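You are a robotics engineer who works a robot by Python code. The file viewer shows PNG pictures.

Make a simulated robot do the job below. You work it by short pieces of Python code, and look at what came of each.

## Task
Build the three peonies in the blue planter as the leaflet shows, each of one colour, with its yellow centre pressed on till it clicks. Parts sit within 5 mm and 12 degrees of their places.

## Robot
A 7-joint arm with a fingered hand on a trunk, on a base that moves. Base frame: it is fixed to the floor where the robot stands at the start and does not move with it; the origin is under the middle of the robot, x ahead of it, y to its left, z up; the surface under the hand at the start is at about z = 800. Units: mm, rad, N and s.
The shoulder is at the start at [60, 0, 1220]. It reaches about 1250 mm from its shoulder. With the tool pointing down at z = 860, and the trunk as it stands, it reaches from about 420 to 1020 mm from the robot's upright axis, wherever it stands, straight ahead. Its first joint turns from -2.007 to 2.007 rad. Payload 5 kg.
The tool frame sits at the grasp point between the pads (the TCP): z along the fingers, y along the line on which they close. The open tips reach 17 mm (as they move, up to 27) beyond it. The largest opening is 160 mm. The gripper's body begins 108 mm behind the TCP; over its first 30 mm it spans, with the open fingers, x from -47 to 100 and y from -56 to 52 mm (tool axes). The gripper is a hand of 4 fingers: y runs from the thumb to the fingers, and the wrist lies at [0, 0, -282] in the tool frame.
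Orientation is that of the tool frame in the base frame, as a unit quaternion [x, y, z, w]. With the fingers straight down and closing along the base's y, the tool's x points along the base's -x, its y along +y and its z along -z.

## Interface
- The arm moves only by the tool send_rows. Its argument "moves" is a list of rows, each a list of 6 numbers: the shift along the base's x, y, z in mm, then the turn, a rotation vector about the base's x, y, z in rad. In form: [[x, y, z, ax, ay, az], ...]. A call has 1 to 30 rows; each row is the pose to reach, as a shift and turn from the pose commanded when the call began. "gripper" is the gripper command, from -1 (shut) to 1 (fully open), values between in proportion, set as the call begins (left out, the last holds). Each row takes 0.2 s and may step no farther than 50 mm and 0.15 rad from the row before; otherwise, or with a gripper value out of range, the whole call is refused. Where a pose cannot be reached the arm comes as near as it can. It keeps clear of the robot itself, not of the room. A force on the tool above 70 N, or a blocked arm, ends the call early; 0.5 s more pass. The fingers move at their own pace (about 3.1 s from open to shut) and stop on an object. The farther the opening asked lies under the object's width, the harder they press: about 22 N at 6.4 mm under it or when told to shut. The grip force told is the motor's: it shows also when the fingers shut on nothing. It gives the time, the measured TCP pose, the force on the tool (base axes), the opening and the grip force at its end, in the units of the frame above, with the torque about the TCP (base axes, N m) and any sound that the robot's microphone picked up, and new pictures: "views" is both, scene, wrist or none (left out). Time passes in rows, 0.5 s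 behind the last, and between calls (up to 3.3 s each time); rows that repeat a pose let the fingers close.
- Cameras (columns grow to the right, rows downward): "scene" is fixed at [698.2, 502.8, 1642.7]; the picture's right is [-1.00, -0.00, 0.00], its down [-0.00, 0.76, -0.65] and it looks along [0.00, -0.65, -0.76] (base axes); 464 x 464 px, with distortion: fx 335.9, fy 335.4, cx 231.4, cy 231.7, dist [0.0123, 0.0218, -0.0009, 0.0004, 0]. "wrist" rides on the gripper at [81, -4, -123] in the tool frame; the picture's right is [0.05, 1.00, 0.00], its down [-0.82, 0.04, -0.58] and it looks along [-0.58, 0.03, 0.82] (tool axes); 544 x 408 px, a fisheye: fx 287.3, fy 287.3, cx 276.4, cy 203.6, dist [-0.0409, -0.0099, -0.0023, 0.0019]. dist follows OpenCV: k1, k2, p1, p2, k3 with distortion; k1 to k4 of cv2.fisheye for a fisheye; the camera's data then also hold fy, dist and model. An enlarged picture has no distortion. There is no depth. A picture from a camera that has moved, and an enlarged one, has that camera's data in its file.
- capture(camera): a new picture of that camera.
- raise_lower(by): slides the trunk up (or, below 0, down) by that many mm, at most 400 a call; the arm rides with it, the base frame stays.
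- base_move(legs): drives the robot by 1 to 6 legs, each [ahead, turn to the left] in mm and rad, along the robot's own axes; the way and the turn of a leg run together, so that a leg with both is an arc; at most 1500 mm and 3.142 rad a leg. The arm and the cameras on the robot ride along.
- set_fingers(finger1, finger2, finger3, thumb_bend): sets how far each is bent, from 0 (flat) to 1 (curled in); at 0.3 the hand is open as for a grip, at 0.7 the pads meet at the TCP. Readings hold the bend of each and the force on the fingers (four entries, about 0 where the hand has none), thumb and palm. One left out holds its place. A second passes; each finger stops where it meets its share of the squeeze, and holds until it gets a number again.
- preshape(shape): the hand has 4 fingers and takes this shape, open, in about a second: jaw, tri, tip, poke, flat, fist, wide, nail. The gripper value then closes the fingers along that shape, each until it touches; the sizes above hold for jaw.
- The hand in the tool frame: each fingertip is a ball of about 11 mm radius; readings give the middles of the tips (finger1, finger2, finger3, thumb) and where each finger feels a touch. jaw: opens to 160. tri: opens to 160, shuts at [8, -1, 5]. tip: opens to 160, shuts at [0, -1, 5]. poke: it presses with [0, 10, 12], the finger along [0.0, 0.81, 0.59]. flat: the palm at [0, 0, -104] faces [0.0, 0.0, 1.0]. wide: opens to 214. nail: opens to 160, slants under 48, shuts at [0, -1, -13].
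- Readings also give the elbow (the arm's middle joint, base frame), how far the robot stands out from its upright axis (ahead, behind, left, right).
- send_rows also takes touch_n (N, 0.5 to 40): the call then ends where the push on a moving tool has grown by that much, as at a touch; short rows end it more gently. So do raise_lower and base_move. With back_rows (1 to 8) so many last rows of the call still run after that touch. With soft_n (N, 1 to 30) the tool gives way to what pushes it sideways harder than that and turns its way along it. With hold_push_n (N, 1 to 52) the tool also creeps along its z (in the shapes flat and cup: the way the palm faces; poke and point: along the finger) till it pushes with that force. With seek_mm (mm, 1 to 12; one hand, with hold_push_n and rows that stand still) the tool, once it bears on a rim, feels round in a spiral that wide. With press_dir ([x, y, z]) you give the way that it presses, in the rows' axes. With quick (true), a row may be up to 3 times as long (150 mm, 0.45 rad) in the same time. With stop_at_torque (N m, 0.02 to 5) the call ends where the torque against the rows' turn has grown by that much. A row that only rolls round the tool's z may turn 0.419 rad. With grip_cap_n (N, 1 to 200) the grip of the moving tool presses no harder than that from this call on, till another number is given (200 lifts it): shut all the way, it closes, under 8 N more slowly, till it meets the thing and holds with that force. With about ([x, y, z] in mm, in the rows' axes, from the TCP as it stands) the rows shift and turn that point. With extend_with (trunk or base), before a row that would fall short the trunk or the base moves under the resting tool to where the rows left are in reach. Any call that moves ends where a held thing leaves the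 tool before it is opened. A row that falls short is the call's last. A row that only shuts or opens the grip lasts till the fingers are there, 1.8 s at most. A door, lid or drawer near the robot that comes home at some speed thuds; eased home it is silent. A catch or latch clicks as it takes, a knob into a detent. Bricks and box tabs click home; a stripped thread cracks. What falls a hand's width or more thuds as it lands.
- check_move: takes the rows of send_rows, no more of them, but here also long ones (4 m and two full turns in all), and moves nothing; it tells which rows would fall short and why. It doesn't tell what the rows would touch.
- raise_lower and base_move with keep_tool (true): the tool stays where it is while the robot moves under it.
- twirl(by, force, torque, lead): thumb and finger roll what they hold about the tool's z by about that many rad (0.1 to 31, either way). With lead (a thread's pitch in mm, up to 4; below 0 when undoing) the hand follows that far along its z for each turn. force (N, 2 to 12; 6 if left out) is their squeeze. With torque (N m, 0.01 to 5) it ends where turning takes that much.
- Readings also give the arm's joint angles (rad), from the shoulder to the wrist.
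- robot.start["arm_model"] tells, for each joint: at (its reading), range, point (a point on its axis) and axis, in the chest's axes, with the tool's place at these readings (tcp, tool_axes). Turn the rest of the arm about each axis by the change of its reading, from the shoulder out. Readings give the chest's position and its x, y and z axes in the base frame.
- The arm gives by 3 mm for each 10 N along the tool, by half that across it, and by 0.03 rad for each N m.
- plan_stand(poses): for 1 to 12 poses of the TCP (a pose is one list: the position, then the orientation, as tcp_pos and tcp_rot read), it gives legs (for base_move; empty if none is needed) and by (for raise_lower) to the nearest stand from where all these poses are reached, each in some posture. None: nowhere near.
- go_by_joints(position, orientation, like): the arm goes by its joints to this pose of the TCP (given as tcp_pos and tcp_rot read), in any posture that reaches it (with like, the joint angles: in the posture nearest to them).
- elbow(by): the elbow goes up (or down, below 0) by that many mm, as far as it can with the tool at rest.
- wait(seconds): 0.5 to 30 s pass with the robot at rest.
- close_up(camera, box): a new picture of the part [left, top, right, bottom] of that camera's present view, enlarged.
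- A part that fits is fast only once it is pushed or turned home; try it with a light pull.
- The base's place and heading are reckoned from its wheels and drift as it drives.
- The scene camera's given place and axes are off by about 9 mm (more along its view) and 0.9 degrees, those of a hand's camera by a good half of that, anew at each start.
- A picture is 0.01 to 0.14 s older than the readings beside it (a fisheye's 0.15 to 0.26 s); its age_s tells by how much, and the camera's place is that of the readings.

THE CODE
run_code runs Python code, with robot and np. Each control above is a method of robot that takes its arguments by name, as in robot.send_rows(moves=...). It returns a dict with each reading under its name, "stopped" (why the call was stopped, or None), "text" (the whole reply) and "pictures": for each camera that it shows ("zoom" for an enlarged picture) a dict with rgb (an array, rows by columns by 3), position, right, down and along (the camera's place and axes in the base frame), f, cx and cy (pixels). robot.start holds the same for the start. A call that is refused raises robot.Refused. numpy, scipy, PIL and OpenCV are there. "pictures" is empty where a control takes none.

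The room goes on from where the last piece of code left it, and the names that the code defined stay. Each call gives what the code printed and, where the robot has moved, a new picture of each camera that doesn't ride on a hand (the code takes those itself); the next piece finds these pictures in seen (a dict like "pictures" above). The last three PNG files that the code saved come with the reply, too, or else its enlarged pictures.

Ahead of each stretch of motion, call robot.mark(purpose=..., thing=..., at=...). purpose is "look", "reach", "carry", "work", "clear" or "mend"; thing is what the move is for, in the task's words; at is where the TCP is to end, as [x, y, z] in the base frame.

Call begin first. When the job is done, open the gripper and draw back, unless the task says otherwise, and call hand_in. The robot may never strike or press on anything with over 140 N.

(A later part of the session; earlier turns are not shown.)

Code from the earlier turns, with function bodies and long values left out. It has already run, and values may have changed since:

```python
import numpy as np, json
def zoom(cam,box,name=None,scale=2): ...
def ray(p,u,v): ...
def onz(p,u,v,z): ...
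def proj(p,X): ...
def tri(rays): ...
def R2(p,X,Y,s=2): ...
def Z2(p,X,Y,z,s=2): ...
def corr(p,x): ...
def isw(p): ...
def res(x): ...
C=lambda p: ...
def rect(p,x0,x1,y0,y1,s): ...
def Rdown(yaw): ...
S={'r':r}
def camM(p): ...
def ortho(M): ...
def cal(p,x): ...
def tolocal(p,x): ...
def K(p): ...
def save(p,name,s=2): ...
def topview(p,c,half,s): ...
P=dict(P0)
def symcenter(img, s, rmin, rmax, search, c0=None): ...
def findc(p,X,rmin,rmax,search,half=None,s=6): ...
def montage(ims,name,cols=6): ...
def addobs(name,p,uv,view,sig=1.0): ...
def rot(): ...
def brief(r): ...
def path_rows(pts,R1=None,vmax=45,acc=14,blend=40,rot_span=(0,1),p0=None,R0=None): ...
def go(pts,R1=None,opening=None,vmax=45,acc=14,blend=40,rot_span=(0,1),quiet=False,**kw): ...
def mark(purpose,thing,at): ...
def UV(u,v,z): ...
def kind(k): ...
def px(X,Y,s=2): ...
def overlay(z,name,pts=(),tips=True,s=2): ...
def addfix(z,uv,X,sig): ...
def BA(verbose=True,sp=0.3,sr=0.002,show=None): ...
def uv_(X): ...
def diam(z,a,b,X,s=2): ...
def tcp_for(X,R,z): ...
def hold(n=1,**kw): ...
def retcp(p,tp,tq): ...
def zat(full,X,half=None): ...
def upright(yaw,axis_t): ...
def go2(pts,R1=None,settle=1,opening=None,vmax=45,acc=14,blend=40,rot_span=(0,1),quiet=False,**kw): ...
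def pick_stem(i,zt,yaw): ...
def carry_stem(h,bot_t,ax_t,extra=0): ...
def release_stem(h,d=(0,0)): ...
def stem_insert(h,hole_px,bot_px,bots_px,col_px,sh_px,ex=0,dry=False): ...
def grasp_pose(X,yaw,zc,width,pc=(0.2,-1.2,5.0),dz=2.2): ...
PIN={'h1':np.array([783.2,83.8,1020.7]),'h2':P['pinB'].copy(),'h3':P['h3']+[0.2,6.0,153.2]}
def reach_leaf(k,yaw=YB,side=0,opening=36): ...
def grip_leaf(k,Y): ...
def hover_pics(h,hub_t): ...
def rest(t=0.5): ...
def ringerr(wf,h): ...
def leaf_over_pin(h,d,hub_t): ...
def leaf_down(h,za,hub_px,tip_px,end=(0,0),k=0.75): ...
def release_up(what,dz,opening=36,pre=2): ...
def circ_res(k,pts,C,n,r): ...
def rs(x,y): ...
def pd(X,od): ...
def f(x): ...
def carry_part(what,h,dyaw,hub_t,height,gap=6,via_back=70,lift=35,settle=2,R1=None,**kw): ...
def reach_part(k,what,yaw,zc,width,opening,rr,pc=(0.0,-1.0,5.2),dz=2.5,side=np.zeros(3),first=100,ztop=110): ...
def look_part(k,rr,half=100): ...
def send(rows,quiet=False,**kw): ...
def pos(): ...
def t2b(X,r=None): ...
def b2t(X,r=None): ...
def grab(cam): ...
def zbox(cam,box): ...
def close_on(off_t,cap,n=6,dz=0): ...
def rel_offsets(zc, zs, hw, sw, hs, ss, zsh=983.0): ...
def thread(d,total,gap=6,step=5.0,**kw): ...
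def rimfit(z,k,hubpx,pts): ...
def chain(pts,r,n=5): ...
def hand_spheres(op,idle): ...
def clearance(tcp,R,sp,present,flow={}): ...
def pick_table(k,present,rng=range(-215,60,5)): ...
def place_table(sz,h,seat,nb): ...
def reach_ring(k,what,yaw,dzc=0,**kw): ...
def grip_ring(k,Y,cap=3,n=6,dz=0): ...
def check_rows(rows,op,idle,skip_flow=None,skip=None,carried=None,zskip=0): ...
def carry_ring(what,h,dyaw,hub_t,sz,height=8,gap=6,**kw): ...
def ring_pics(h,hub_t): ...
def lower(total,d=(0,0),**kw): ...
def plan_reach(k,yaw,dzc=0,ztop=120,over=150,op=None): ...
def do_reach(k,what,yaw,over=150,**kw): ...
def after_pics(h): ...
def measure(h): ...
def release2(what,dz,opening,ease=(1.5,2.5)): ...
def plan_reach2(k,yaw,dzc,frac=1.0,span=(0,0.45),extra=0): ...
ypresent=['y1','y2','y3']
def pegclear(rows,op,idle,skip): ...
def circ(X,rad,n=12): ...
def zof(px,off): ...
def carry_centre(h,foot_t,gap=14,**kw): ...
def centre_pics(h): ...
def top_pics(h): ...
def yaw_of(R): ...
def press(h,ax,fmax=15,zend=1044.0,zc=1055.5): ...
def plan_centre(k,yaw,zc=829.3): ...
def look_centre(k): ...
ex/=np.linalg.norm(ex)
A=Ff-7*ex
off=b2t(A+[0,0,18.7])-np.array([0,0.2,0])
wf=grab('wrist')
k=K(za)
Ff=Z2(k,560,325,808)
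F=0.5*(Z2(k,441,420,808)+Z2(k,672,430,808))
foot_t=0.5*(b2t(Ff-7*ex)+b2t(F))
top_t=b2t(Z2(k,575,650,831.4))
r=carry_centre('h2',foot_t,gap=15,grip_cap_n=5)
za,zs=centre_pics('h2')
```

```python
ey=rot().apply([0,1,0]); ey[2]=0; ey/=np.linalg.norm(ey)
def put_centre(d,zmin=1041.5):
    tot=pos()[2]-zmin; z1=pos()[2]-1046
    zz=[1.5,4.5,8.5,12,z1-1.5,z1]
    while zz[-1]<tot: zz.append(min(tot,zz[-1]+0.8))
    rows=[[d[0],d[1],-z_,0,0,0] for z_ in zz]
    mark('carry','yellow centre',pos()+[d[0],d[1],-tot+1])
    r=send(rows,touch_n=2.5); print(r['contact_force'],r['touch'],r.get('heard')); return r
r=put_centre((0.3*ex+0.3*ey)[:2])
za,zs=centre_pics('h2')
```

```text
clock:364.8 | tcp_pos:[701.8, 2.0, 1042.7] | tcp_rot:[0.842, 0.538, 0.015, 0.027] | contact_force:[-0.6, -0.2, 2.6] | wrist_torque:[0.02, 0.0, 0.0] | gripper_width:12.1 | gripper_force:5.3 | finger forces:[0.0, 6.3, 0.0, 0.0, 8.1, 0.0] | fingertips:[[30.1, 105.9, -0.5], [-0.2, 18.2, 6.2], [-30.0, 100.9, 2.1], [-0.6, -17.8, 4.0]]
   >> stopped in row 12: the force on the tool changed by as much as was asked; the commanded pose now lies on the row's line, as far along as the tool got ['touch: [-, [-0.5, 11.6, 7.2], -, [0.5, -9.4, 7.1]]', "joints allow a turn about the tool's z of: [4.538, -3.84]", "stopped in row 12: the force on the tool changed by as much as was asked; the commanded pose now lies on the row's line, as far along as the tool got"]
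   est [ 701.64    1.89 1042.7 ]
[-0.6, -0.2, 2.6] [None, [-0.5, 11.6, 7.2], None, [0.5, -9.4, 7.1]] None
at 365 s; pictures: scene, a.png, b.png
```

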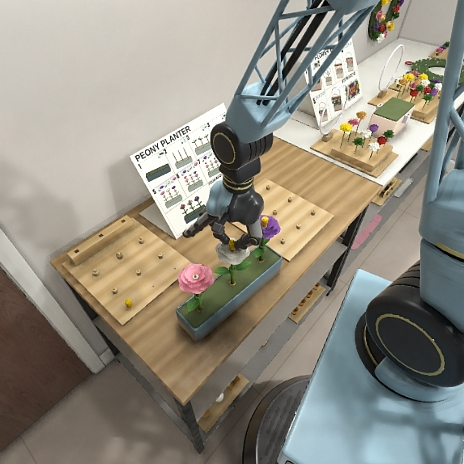

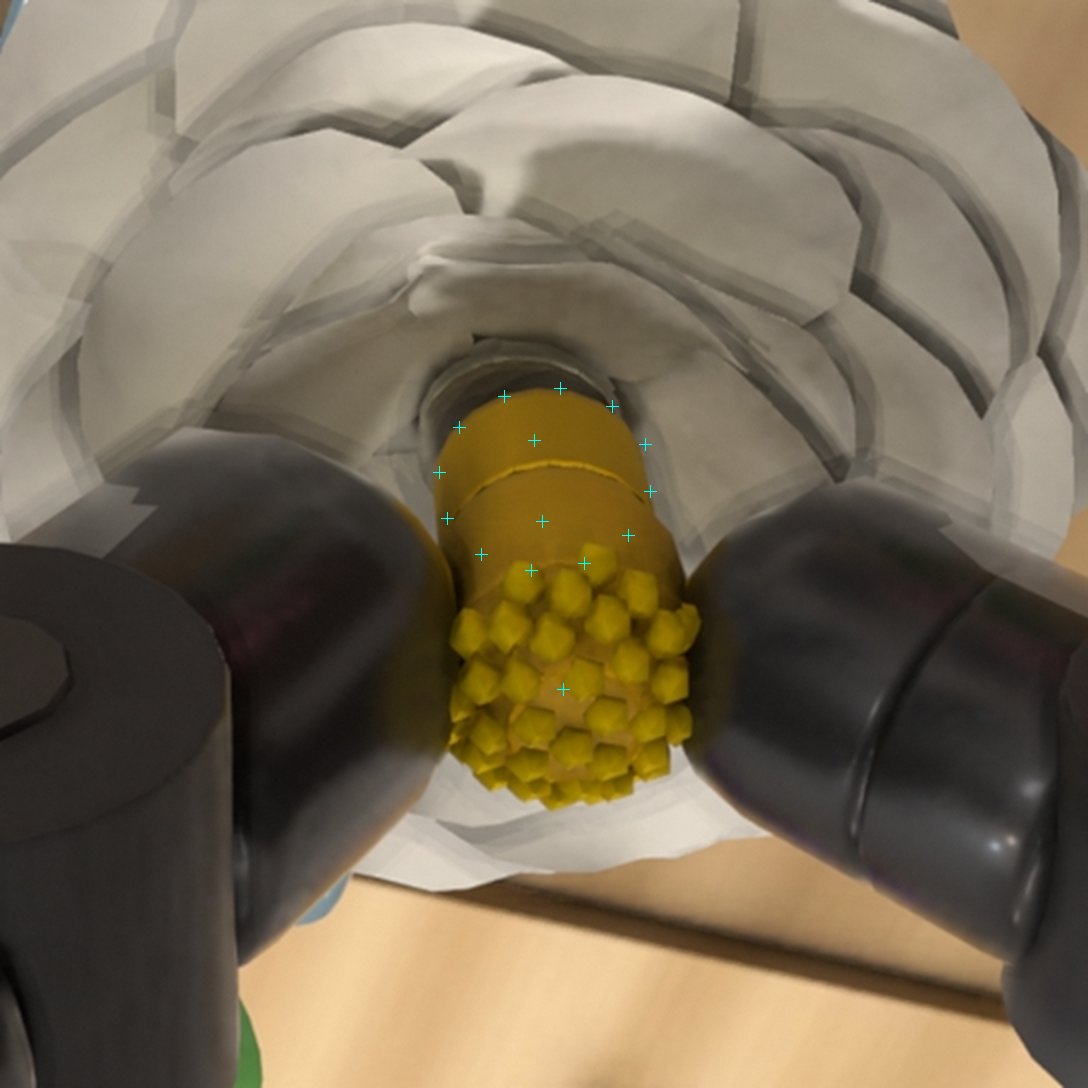

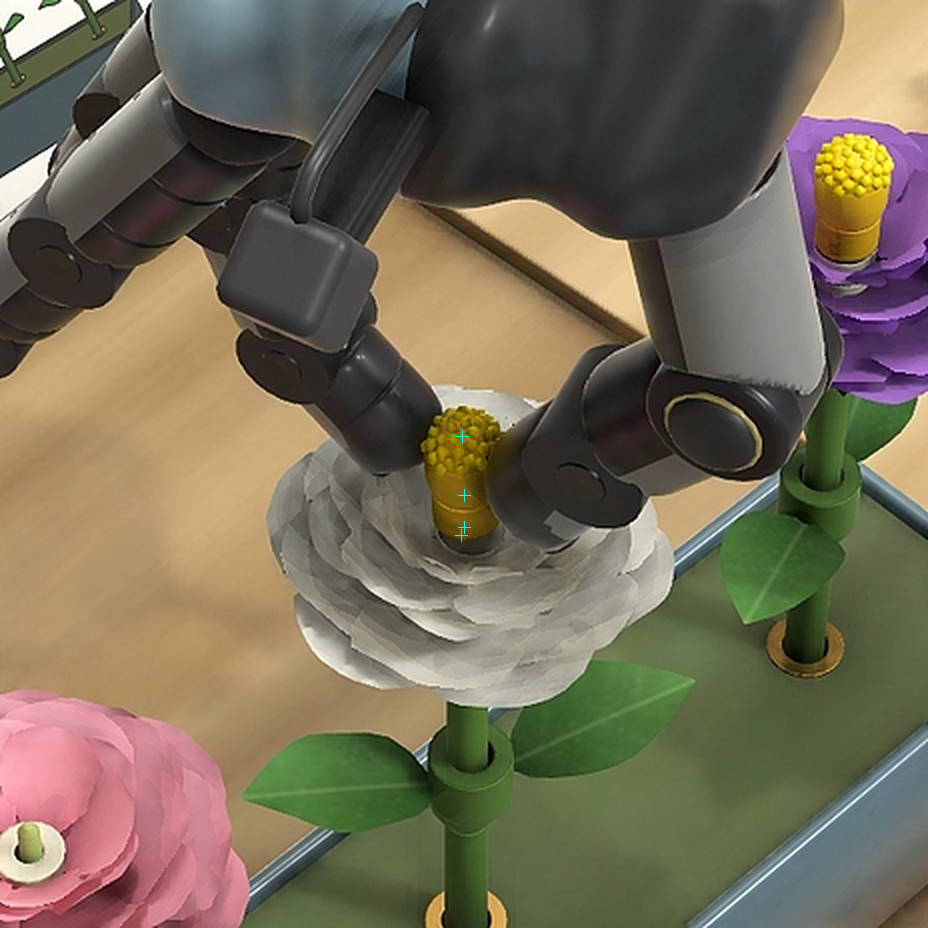

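```python
def let_slide():
    mark('clear','yellow centre',pos()+[0,0,18])
    rows=[[0,0,0.3,0,0,0],[0,0,0.8,0,0,0],[0,0,4,0,0,0],[0,0,10,0,0,0],[0,0,15.5,0,0,0],[0,0,18,0,0,0]]
    return send(rows,gripper=22/80-1)
r=let_slide()
za,zs=top_pics('h2')
```

```text
clock:367.3 | tcp_pos:[702.0, 0.6, 1059.9] | tcp_rot:[0.842, 0.538, 0.015, 0.027] | contact_force:[-0.5, -0.4, 0.4] | wrist_torque:[-0.01, 0.0, 0.0] | gripper_width:23.2 | gripper_force:0.0 | finger forces:[0.0, 0.0, 0.1, 0.1, 0.0, 0.0] | fingertips:[[29.6, 122.2, -11.6], [0.5, 20.8, 5.9], [-30.0, 125.0, -15.2], [-0.5, -22.6, 3.1]]
   >> None ["joints allow a turn about the tool's z of: [4.538, -3.84]"]
   est [ 701.74    1.5  1060.46]
at 367 s; pictures: scene, a.png, b.png
```

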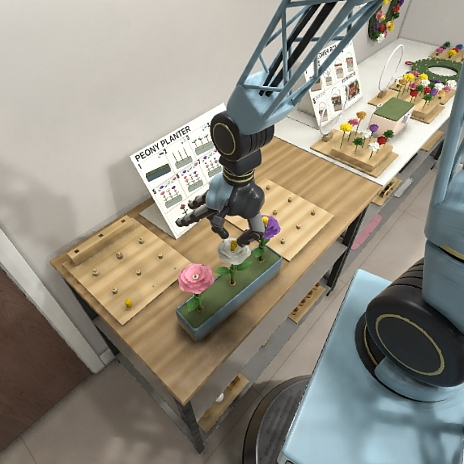

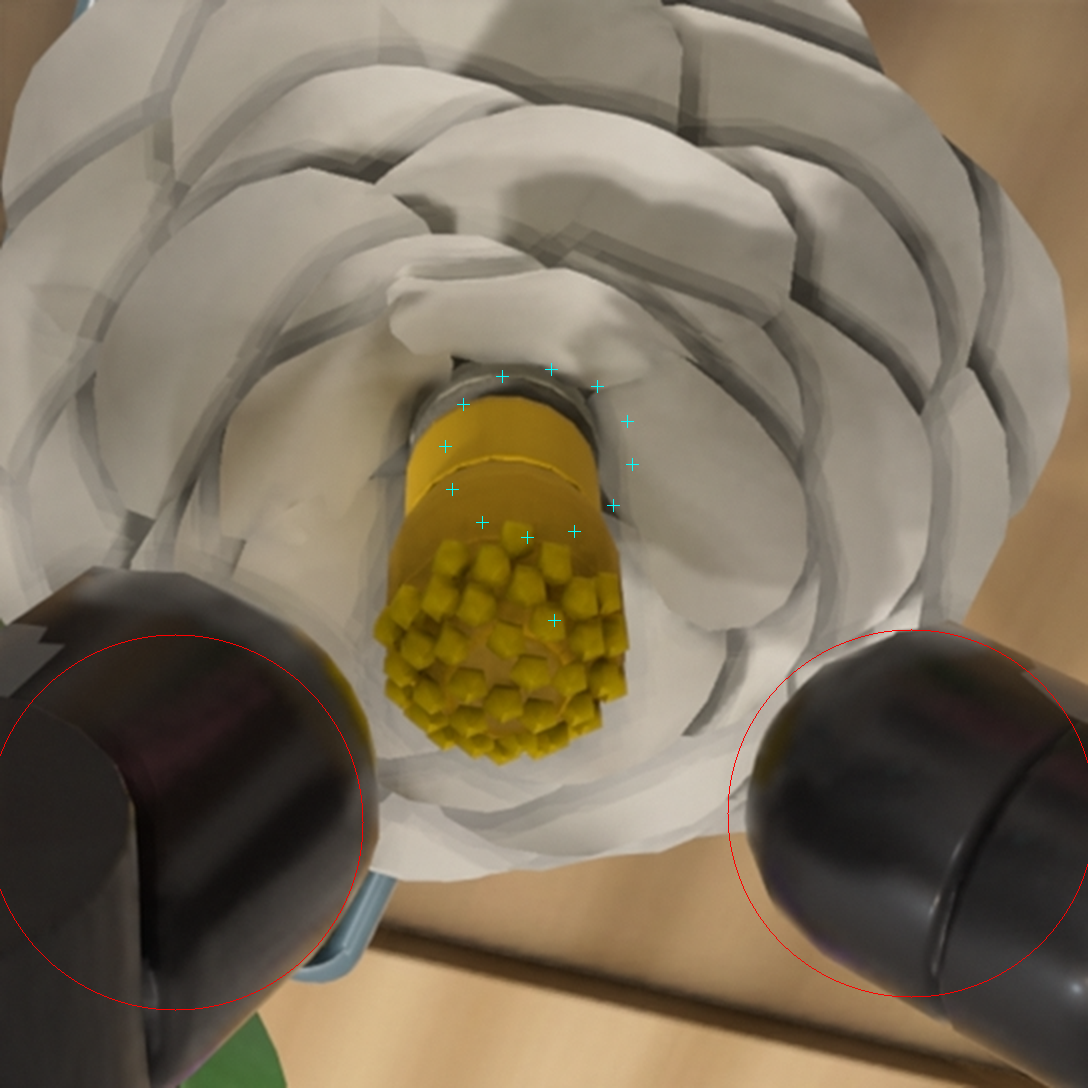

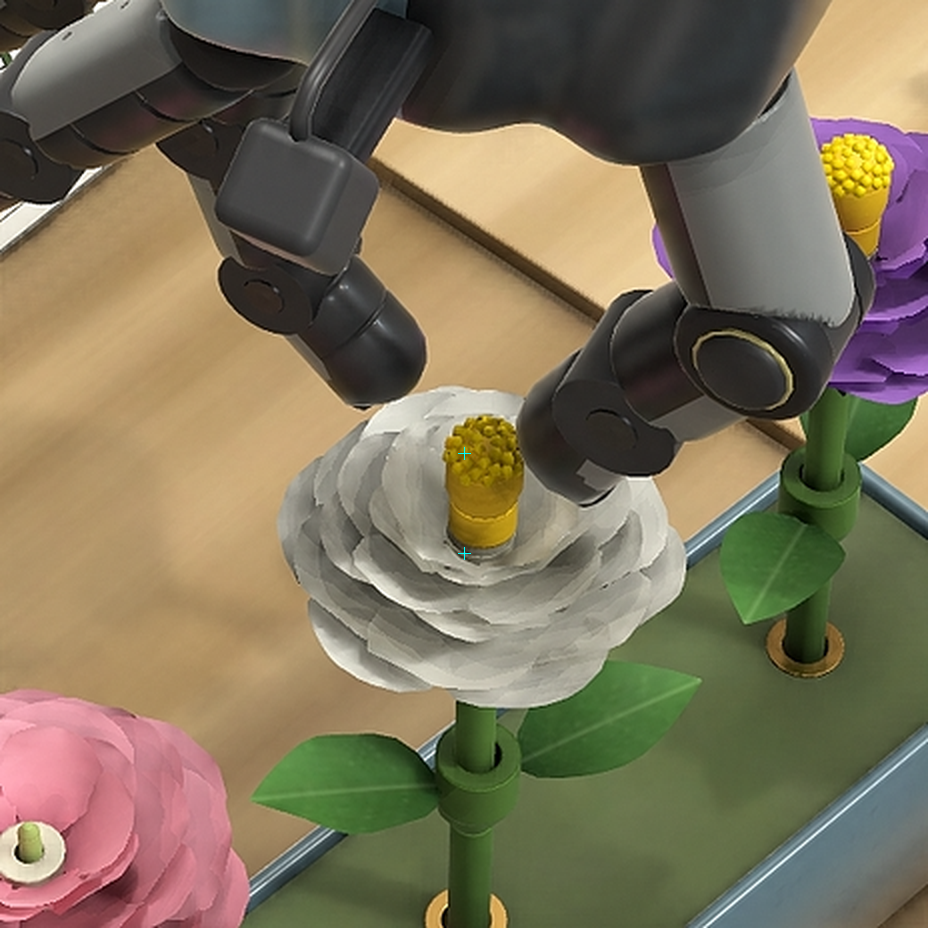

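```python
za,zs=top_pics('h2')
```

```text
at 367 s; pictures: a.png, b.png
```

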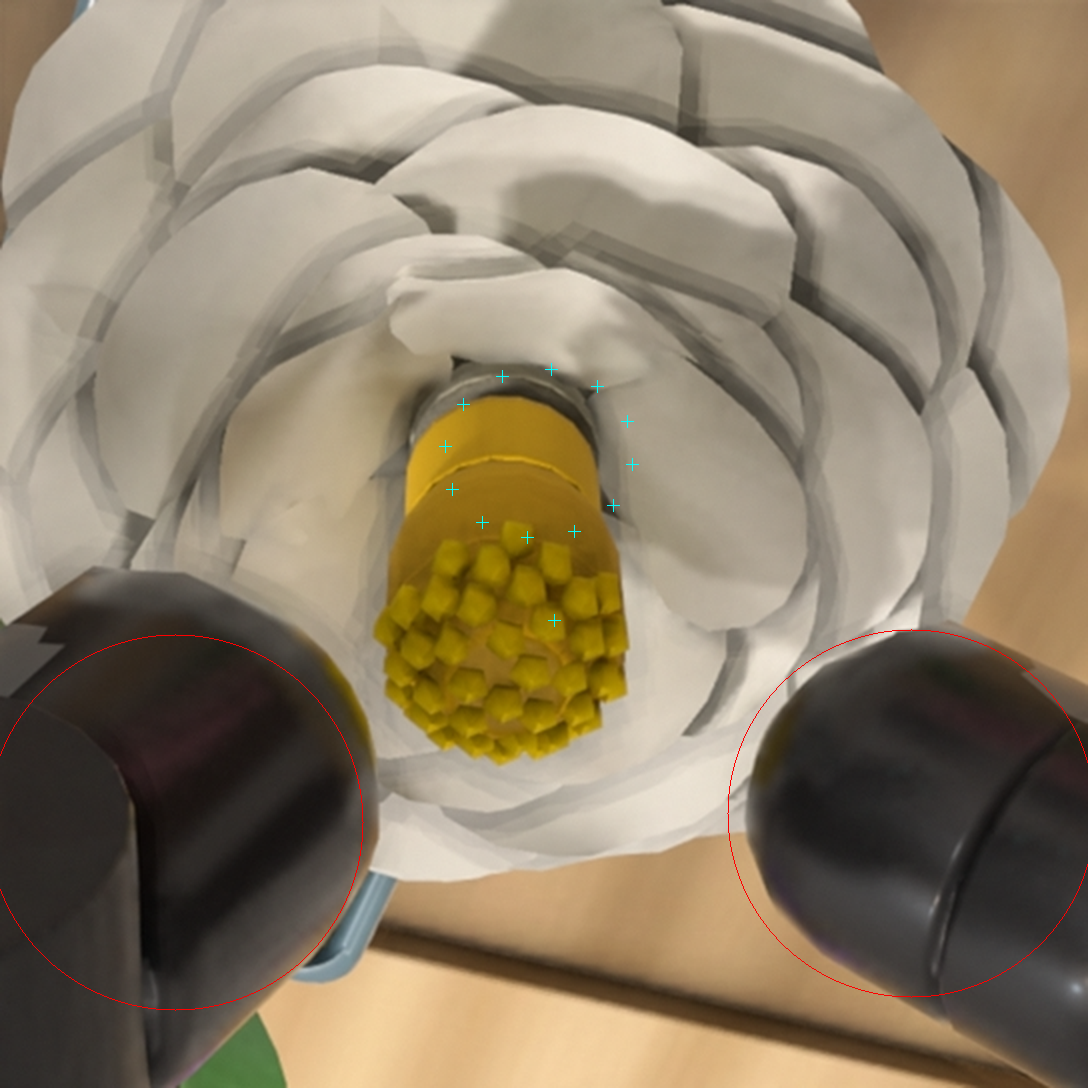

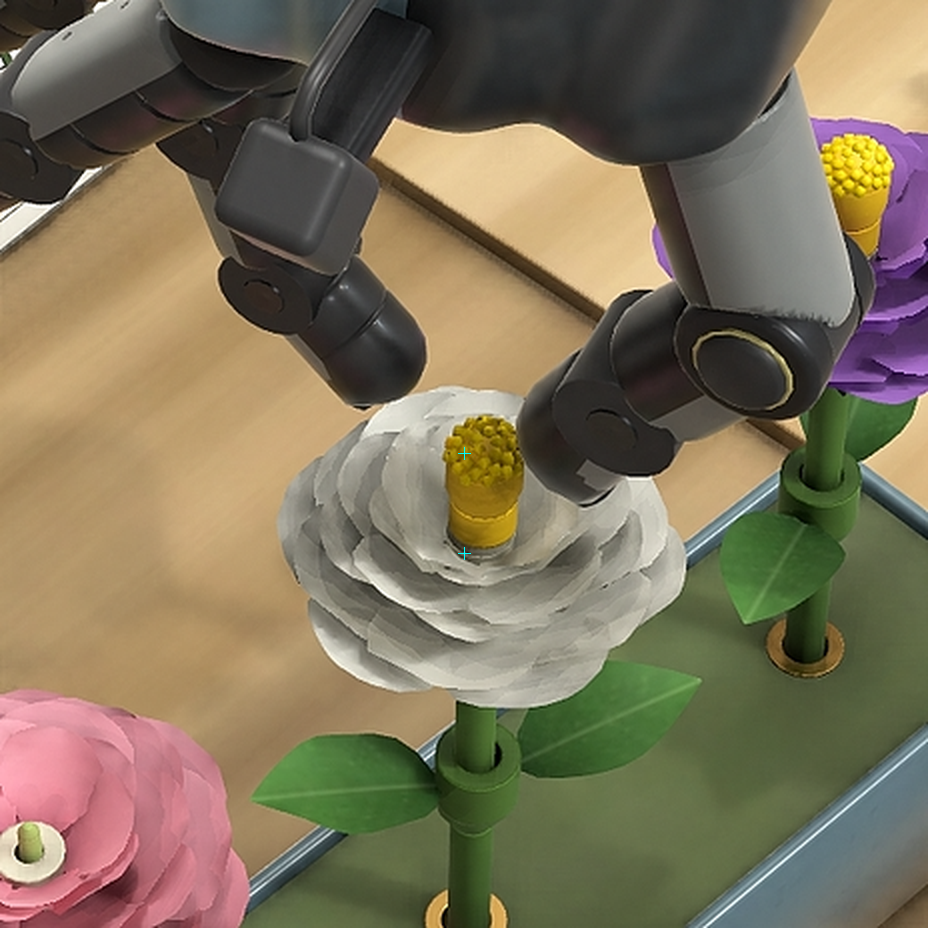

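```python
Ts=Z2(K(zs),484,450,1036.0); Tw=Z2(K(za),501,652,1036.0); print(Ts,Tw,PIN['h2'])
def press2(ax,goal,fmax=15,zend=1044.0,zc=1057.0,ya=-5.5):
    R1=Rdown(yaw_of(rot())); rv=(R1*rot().inv()).as_rotvec()
    t=np.array([ax[0],ax[1],0])-R1.apply([0,ya,17]); d=(t-pos())[:2]; z0=pos()[2]
    sh=np.array(goal[:2])-np.array(ax[:2])
    rows=[[d[0]*.5,d[1]*.5,0,*(rv*.5)],[d[0],d[1],-0.3,*rv],[d[0],d[1],min(-0.8,(zc-z0)*0.5),*rv],[d[0],d[1],min(-1.5,zc-z0),*rv]]
    z=rows[-1][2]
    while z0+z>zend:
        z-=1.0; f=np.clip((1055.3-(z0+z))/4.0,0,1); rows.append([d[0]+f*sh[0],d[1]+f*sh[1],z,*rv])
    mark('work','yellow centre',[t[0]+sh[0],t[1]+sh[1],1053])
    r=send(rows,gripper=-1,grip_cap_n=12,touch_n=fmax)
    print('heard',r.get('heard'),r['contact_force'],r['touch'])
    return r
T=0.5*(Ts+Tw)
r=press2(T,PIN['h2']+1.0*ey)
za,zs=top_pics('h2')
```

```text
[ 698.62    2.21 1036.  ] [ 698.89    1.7  1036.  ] [ 702.6    1.2 1020.5]
clock:370.9 | tcp_pos:[709.0, -1.3, 1054.0] | tcp_rot:[0.843, 0.538, 0.001, 0.001] | contact_force:[-0.1, 0.1, 5.0] | wrist_torque:[-0.03, 0.03, -0.01] | gripper_width:0.0 | gripper_force:5.1 | finger forces:[0.0, 0.1, 0.1, 0.1, 6.4, 0.0] | fingertips:[[29.9, 112.3, -3.7], [-0.2, 7.5, 5.1], [-30.3, 113.2, -6.1], [0.1, -10.1, 4.4]]
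   >> stopped in row 15: the force on the tool changed by as much as was asked; the commanded pose now lies on the row's line, as far along as the tool got ['touch: [-, -, -, [0.5, -3.3, 9.1]]', "joints allow a turn about the tool's z of: [4.538, -3.84]", 'heard: snap', "stopped in row 15: the force on the tool changed by as much as was asked; the commanded pose now lies on the row's line, as far along as the tool got"]
   est [ 708.75   -1.42 1054.  ]
heard snap [-0.1, 0.1, 5.0] [None, None, None, [0.5, -3.3, 9.1]]
at 371 s; pictures: scene, a.png, b.png
```

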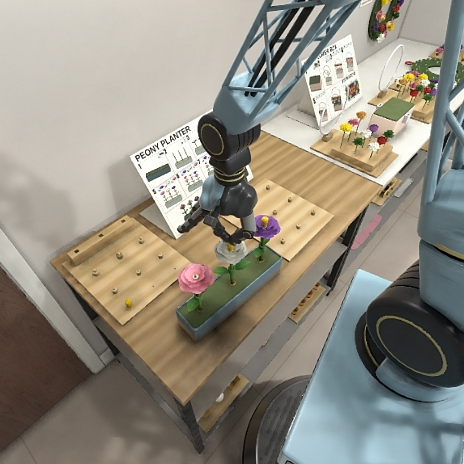

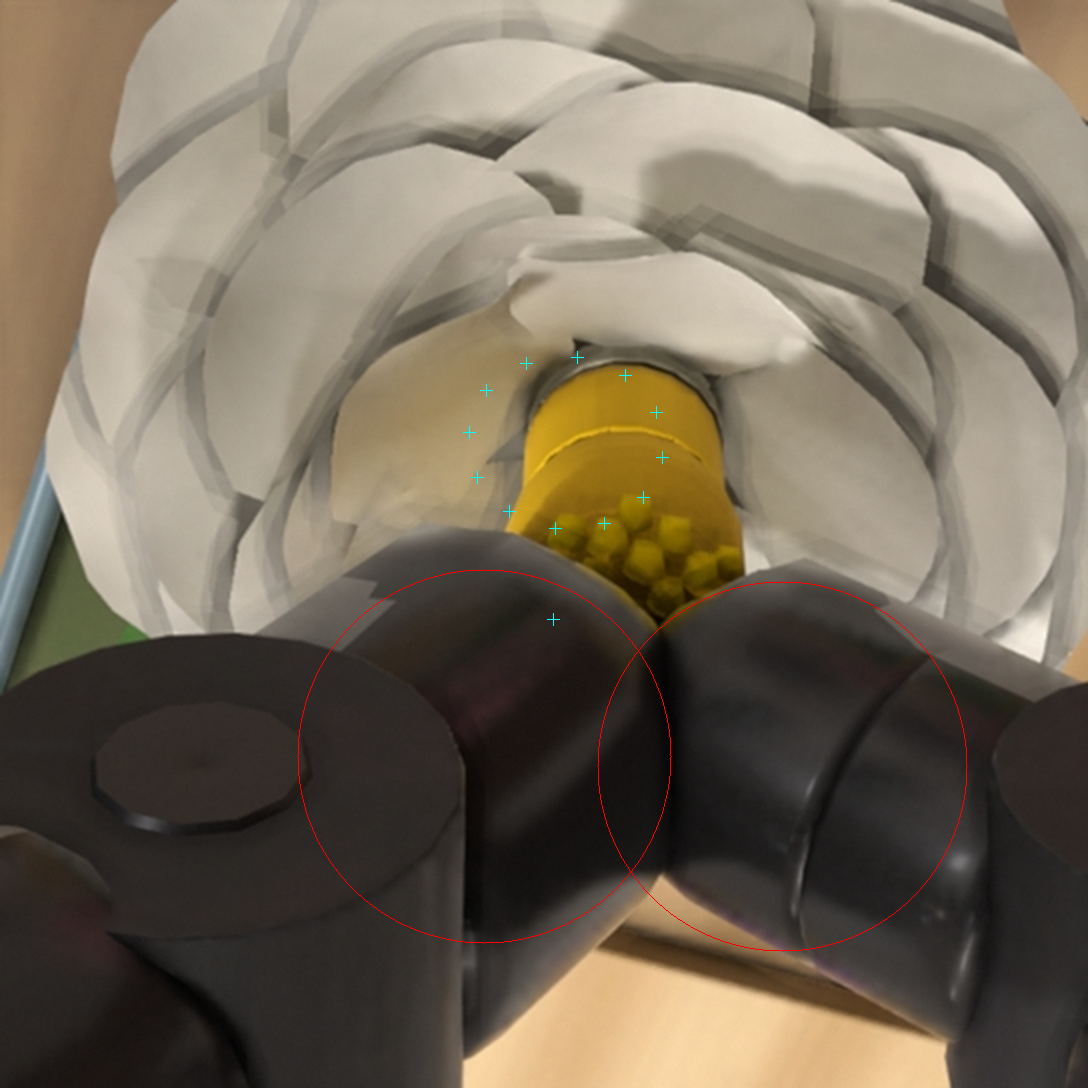

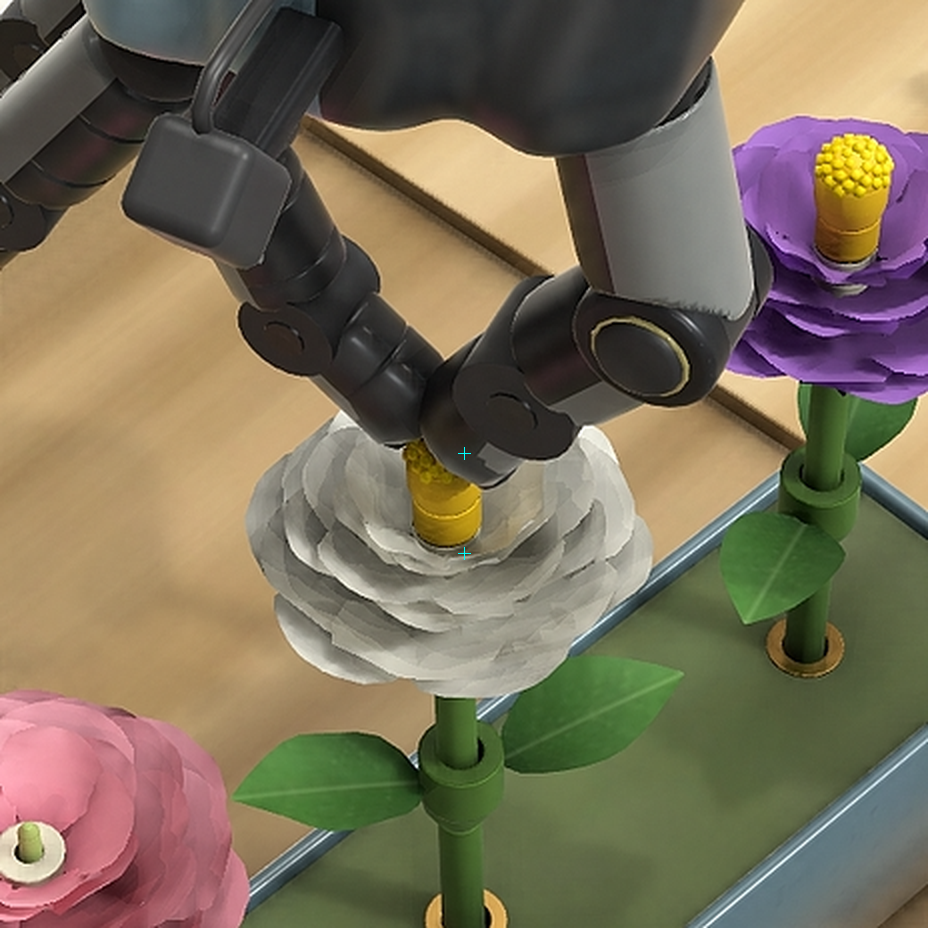

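```python
d=np.array([-4.1,1.4])
mark('clear','yellow centre',pos()+[d[0],d[1],30])
rows=[[d[0]*.4,d[1]*.4,0,0,0,0],[d[0]*.85,d[1]*.85,0,0,0,0],[d[0],d[1],0,0,0,0],[d[0],d[1],0.8,0,0,0]]+[[d[0],d[1],z_,0,0,0] for z_ in (3.5,10,20,27,30)]
r=send(rows)
print(r.get('heard'))
```

```text
clock:373.1 | tcp_pos:[706.0, 0.1, 1082.9] | tcp_rot:[0.843, 0.538, 0.001, 0.001] | contact_force:[-0.4, -0.4, 0.3] | wrist_torque:[0.0, 0.0, 0.03] | gripper_width:0.0 | gripper_force:12.3 | finger forces:[0.0, 0.1, 0.0, 0.0, 0.0, 0.1] | fingertips:[[30.2, 107.8, -2.2], [-0.6, 5.8, 4.2], [-30.0, 100.1, 1.8], [0.6, -9.3, 2.6]]
   >> None ["joints allow a turn about the tool's z of: [3.491, -2.793]"]
   est [ 705.05    0.02 1083.67]
None
at 373 s; pictures: scene
```

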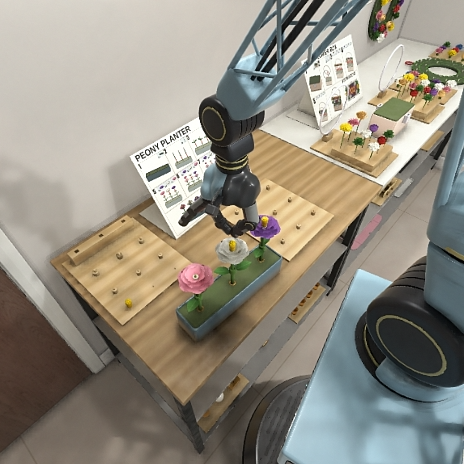

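```python
za,zs=top_pics('h2')
```

```text
at 373 s; pictures: a.png, b.png
```

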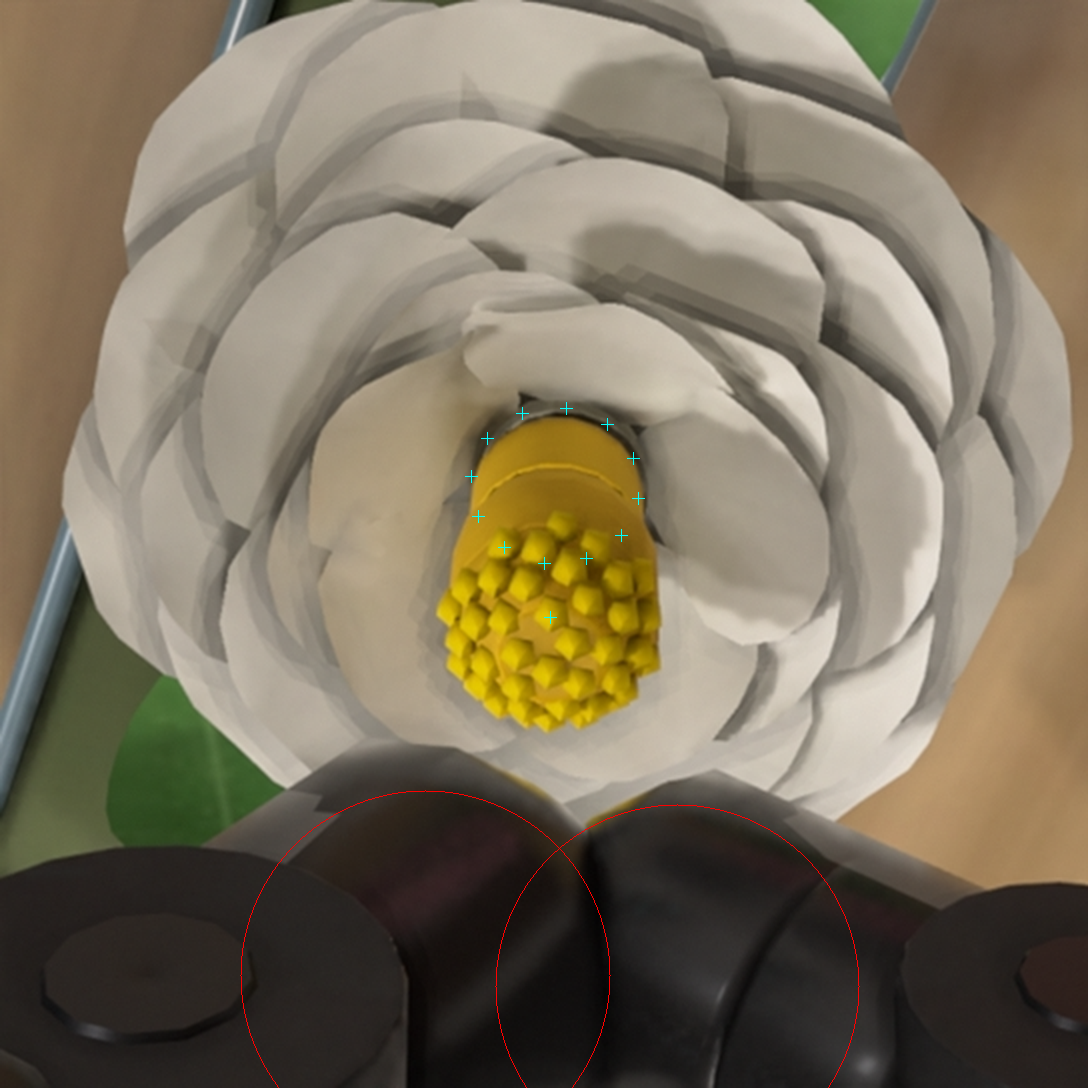

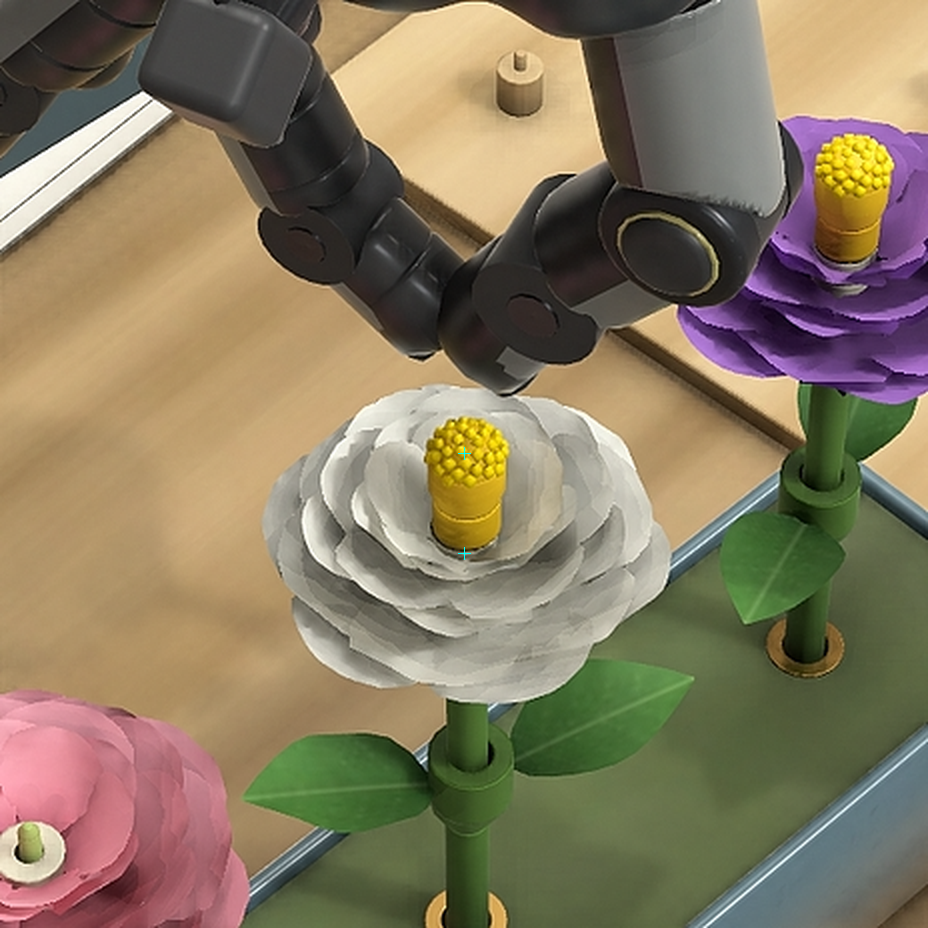

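```python
S['est'][2]=1082.6
P['y1']=np.array([989.5,45.5,830.0])
rows,g=plan_centre('y1',-115,zc=829.5)
w1,w2=check_rows(rows,32,1),pegclear(rows,32,1,'y1'); print(w1,w2); assert w1[0]>15 and w2[0]>8
mark('reach','yellow centre',g)
r=send(rows,gripper=32/80-1)
```

```text
(np.float64(34.8), 'flh2', 0) (np.float64(15.5), 'sep1')
clock:377.3 | tcp_pos:[988.7, 45.9, 835.4] | tcp_rot:[0.841, 0.54, 0.013, 0.025] | contact_force:[-0.7, 0.3, 0.5] | wrist_torque:[-0.02, 0.01, 0.02] | gripper_width:31.2 | gripper_force:0.1 | finger forces:[0.0, 0.0, 0.1, 0.0, 0.0, 0.0] | fingertips:[[30.2, 124.5, -14.9], [0.1, 26.1, 6.5], [-29.4, 125.2, -15.2], [0.1, -29.5, 4.1]]
   >> None ['mean force: [0.02, 0.02, -0.2]', "joints allow a turn about the tool's z of: [3.84, -4.014]"]
   est [989.46  45.53 834.79]
at 377 s; pictures: scene
```

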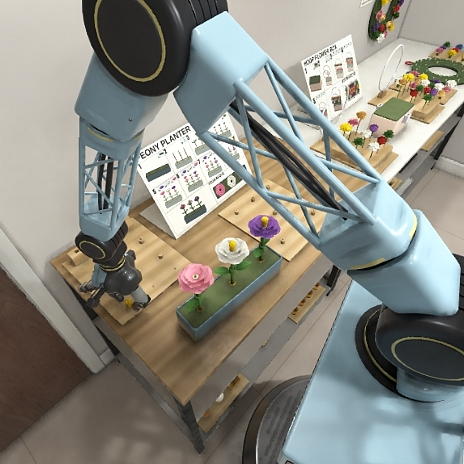

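```python
za=look_centre('y1')
```

```text
at 377 s; pictures: a.png
```

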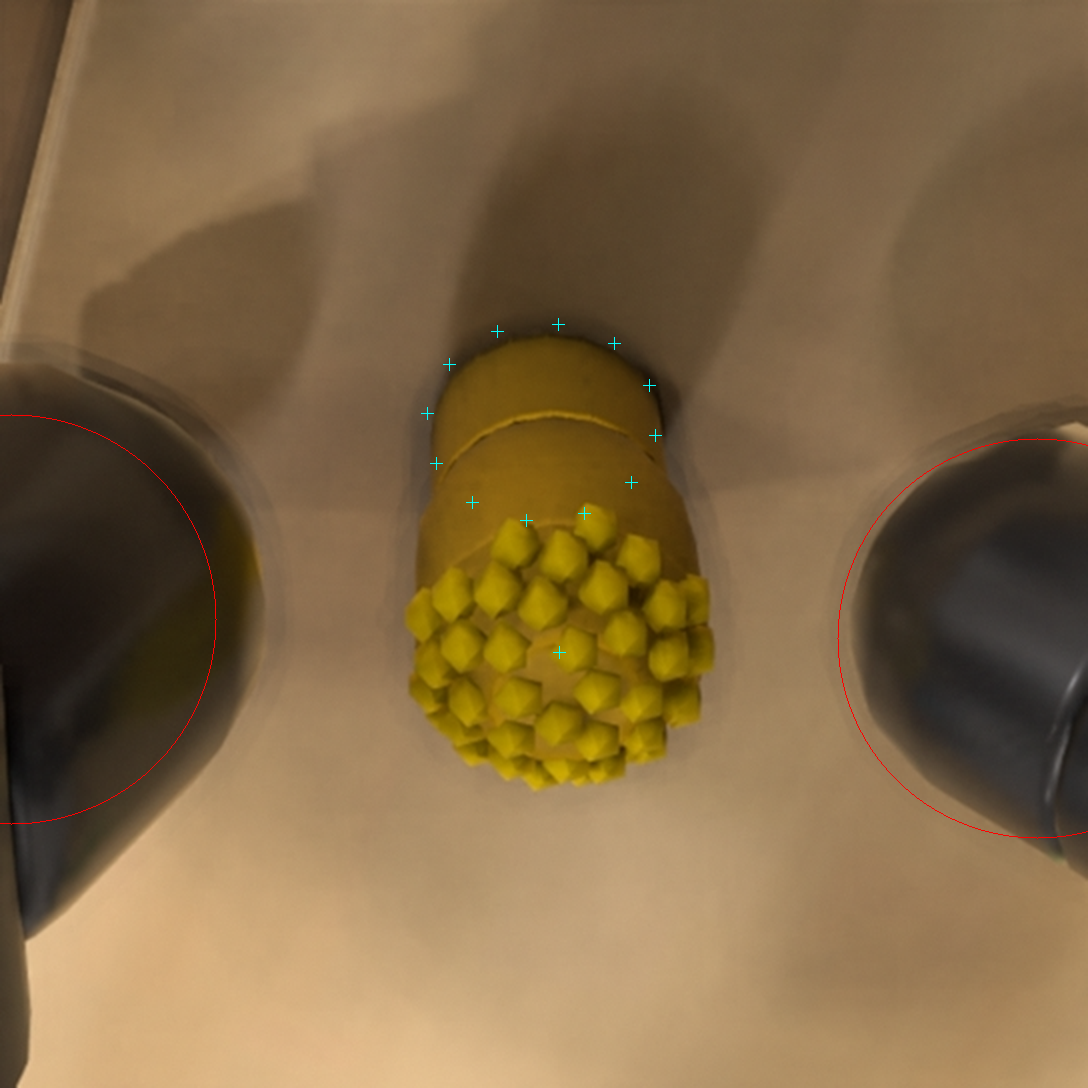

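```python
k=K(za)
ex=rot().apply([1,0,0]); ex[2]=0; ex/=np.linalg.norm(ex)
F=0.5*(Z2(k,432,431,808)+Z2(k,663,441,808)); Ff=Z2(k,552,336,808); A=0.5*(Ff-7*ex+F)
off=b2t(A+[0,0,21.5])-np.array([0,0.3,0]); print(A,off)
r=close_on(off*0.9,3,n=6)
print(r['touch'],r['fingertips'],pos())
wf=grab('wrist'); za=zat(wf,A+[0,0,14],56); overlay(za,'a.png',[A+[0,0,23.4]]+circ(A,7))
```

```text
[989.5   44.56 808.  ] [-0.83 -0.16  5.31]
clock:379.4 | tcp_pos:[988.9, 45.4, 835.7] | tcp_rot:[0.841, 0.54, 0.013, 0.023] | contact_force:[0.3, -0.8, -1.0] | wrist_torque:[0.02, -0.01, 0.0] | gripper_width:12.5 | gripper_force:3.4 | finger forces:[0.0, 2.6, 0.0, 0.1, 2.3, 0.0] | fingertips:[[30.7, 110.8, -4.3], [0.0, 14.6, 6.6], [-30.6, 109.9, -4.2], [0.4, -21.1, 5.1]]
   >> None ['mean force: [0.28, -0.07, -0.22]', 'touch: [-, [1.1, 7.1, 5.8], -, [-0.1, -8.3, 4.2]]', "joints allow a turn about the tool's z of: [3.84, -4.014]"]
   est [988.98  45.05 835.06]
[None, [1.1, 7.1, 5.8], None, [-0.1, -8.3, 4.2]] [[30.7, 110.8, -4.3], [0.0, 14.6, 6.6], [-30.6, 109.9, -4.2], [0.4, -21.1, 5.1]] [988.98  45.05 835.06]
at 379 s; pictures: scene, a.png
```

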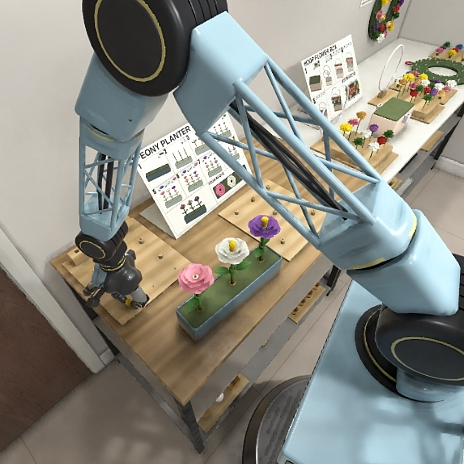

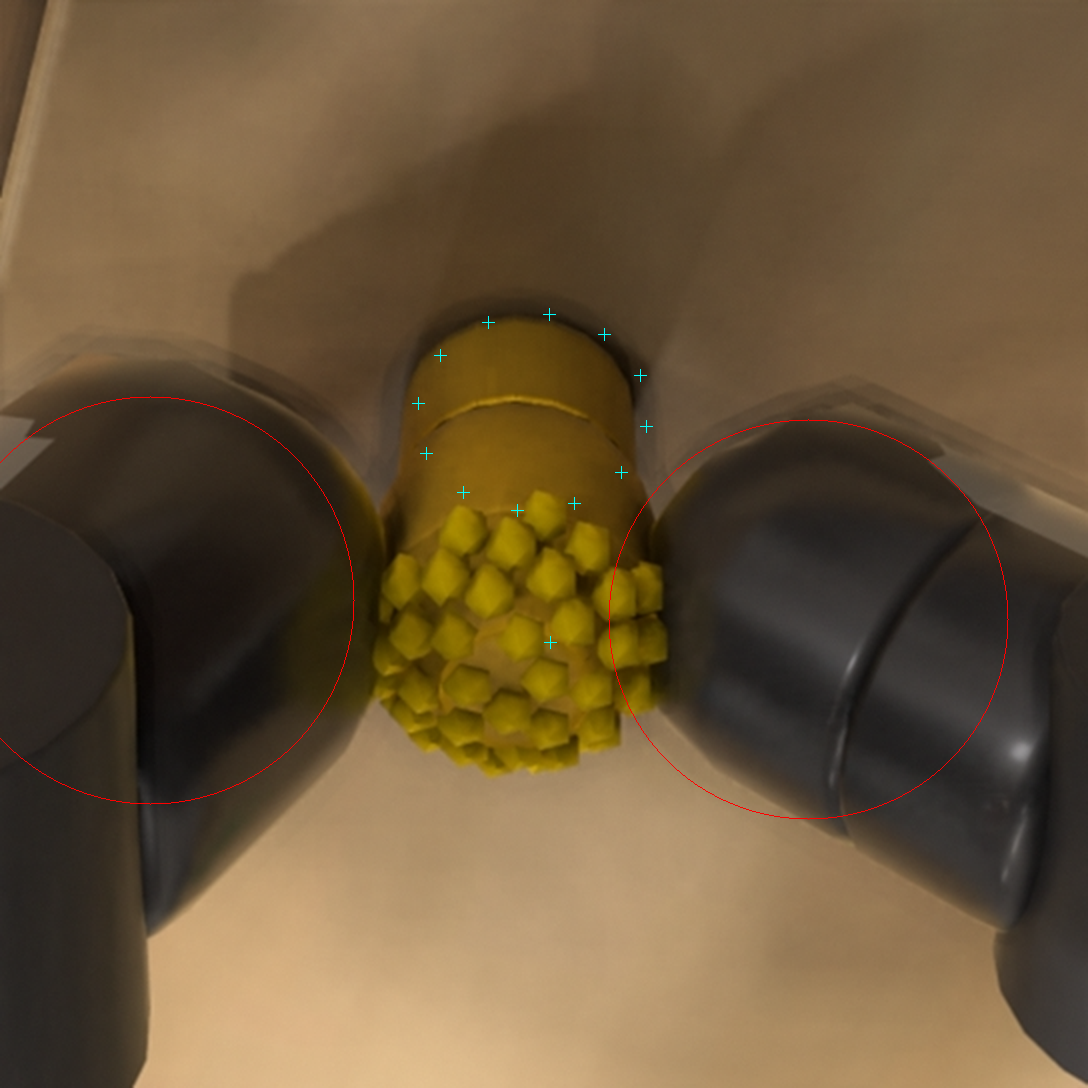

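```python
k=K(za)
Ff=Z2(k,523,318,808); F=0.5*(Z2(k,403,413,808)+Z2(k,635,423,808)); print(b2t(Ff-7*ex),b2t(F))
foot_t=0.5*(b2t(Ff-7*ex)+b2t(F)); top_t=b2t(Z2(k,513,648,831.4)); print('foot',foot_t,'top',top_t,'axis in base',rot().apply(top_t-foot_t))
ypresent.remove('y1')
r=carry_centre('h1',foot_t,gap=15,grip_cap_n=5)
```

```text
[-0.47 -1.6  27.02] [-0.41 -1.52 27.02]
foot [-0.44 -1.56 27.02] top [-0.65 -1.5   3.59] axis in base [-1.13  0.36 23.4 ]
17 rows, clearance (np.float64(25.8), 'flh1', 12)
clock:382.9 | tcp_pos:[783.5, 82.9, 1062.9] | tcp_rot:[0.842, 0.539, 0.013, 0.023] | contact_force:[-0.3, 0.0, 1.2] | wrist_torque:[0.02, -0.01, 0.02] | gripper_width:13.0 | gripper_force:4.4 | finger forces:[0.0, 4.3, 0.0, 0.1, 4.3, 0.0] | fingertips:[[29.7, 99.3, 2.0], [0.0, 14.6, 6.6], [-30.6, 100.1, 1.9], [-0.5, -19.4, 3.7]]
   >> None ['mean force: [-0.02, 0.03, -0.39]', 'touch: [-, [1.1, 6.6, 5.9], -, [0.2, -9.0, 4.5]]', "joints allow a turn about the tool's z of: [4.189, -4.014]"]
   est [ 783.81   83.82 1062.73]
at 383 s; pictures: scene
```

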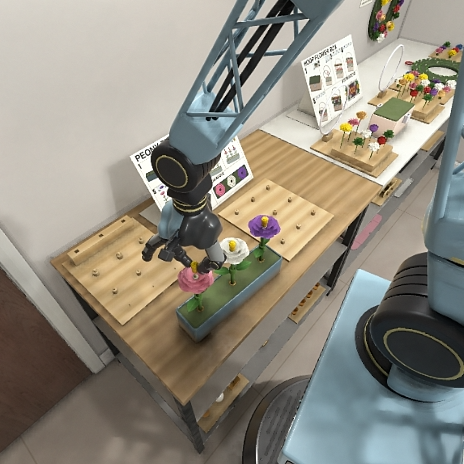

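```python
za,zs=centre_pics('h1')
```

```text
at 383 s; pictures: a.png, b.png
```

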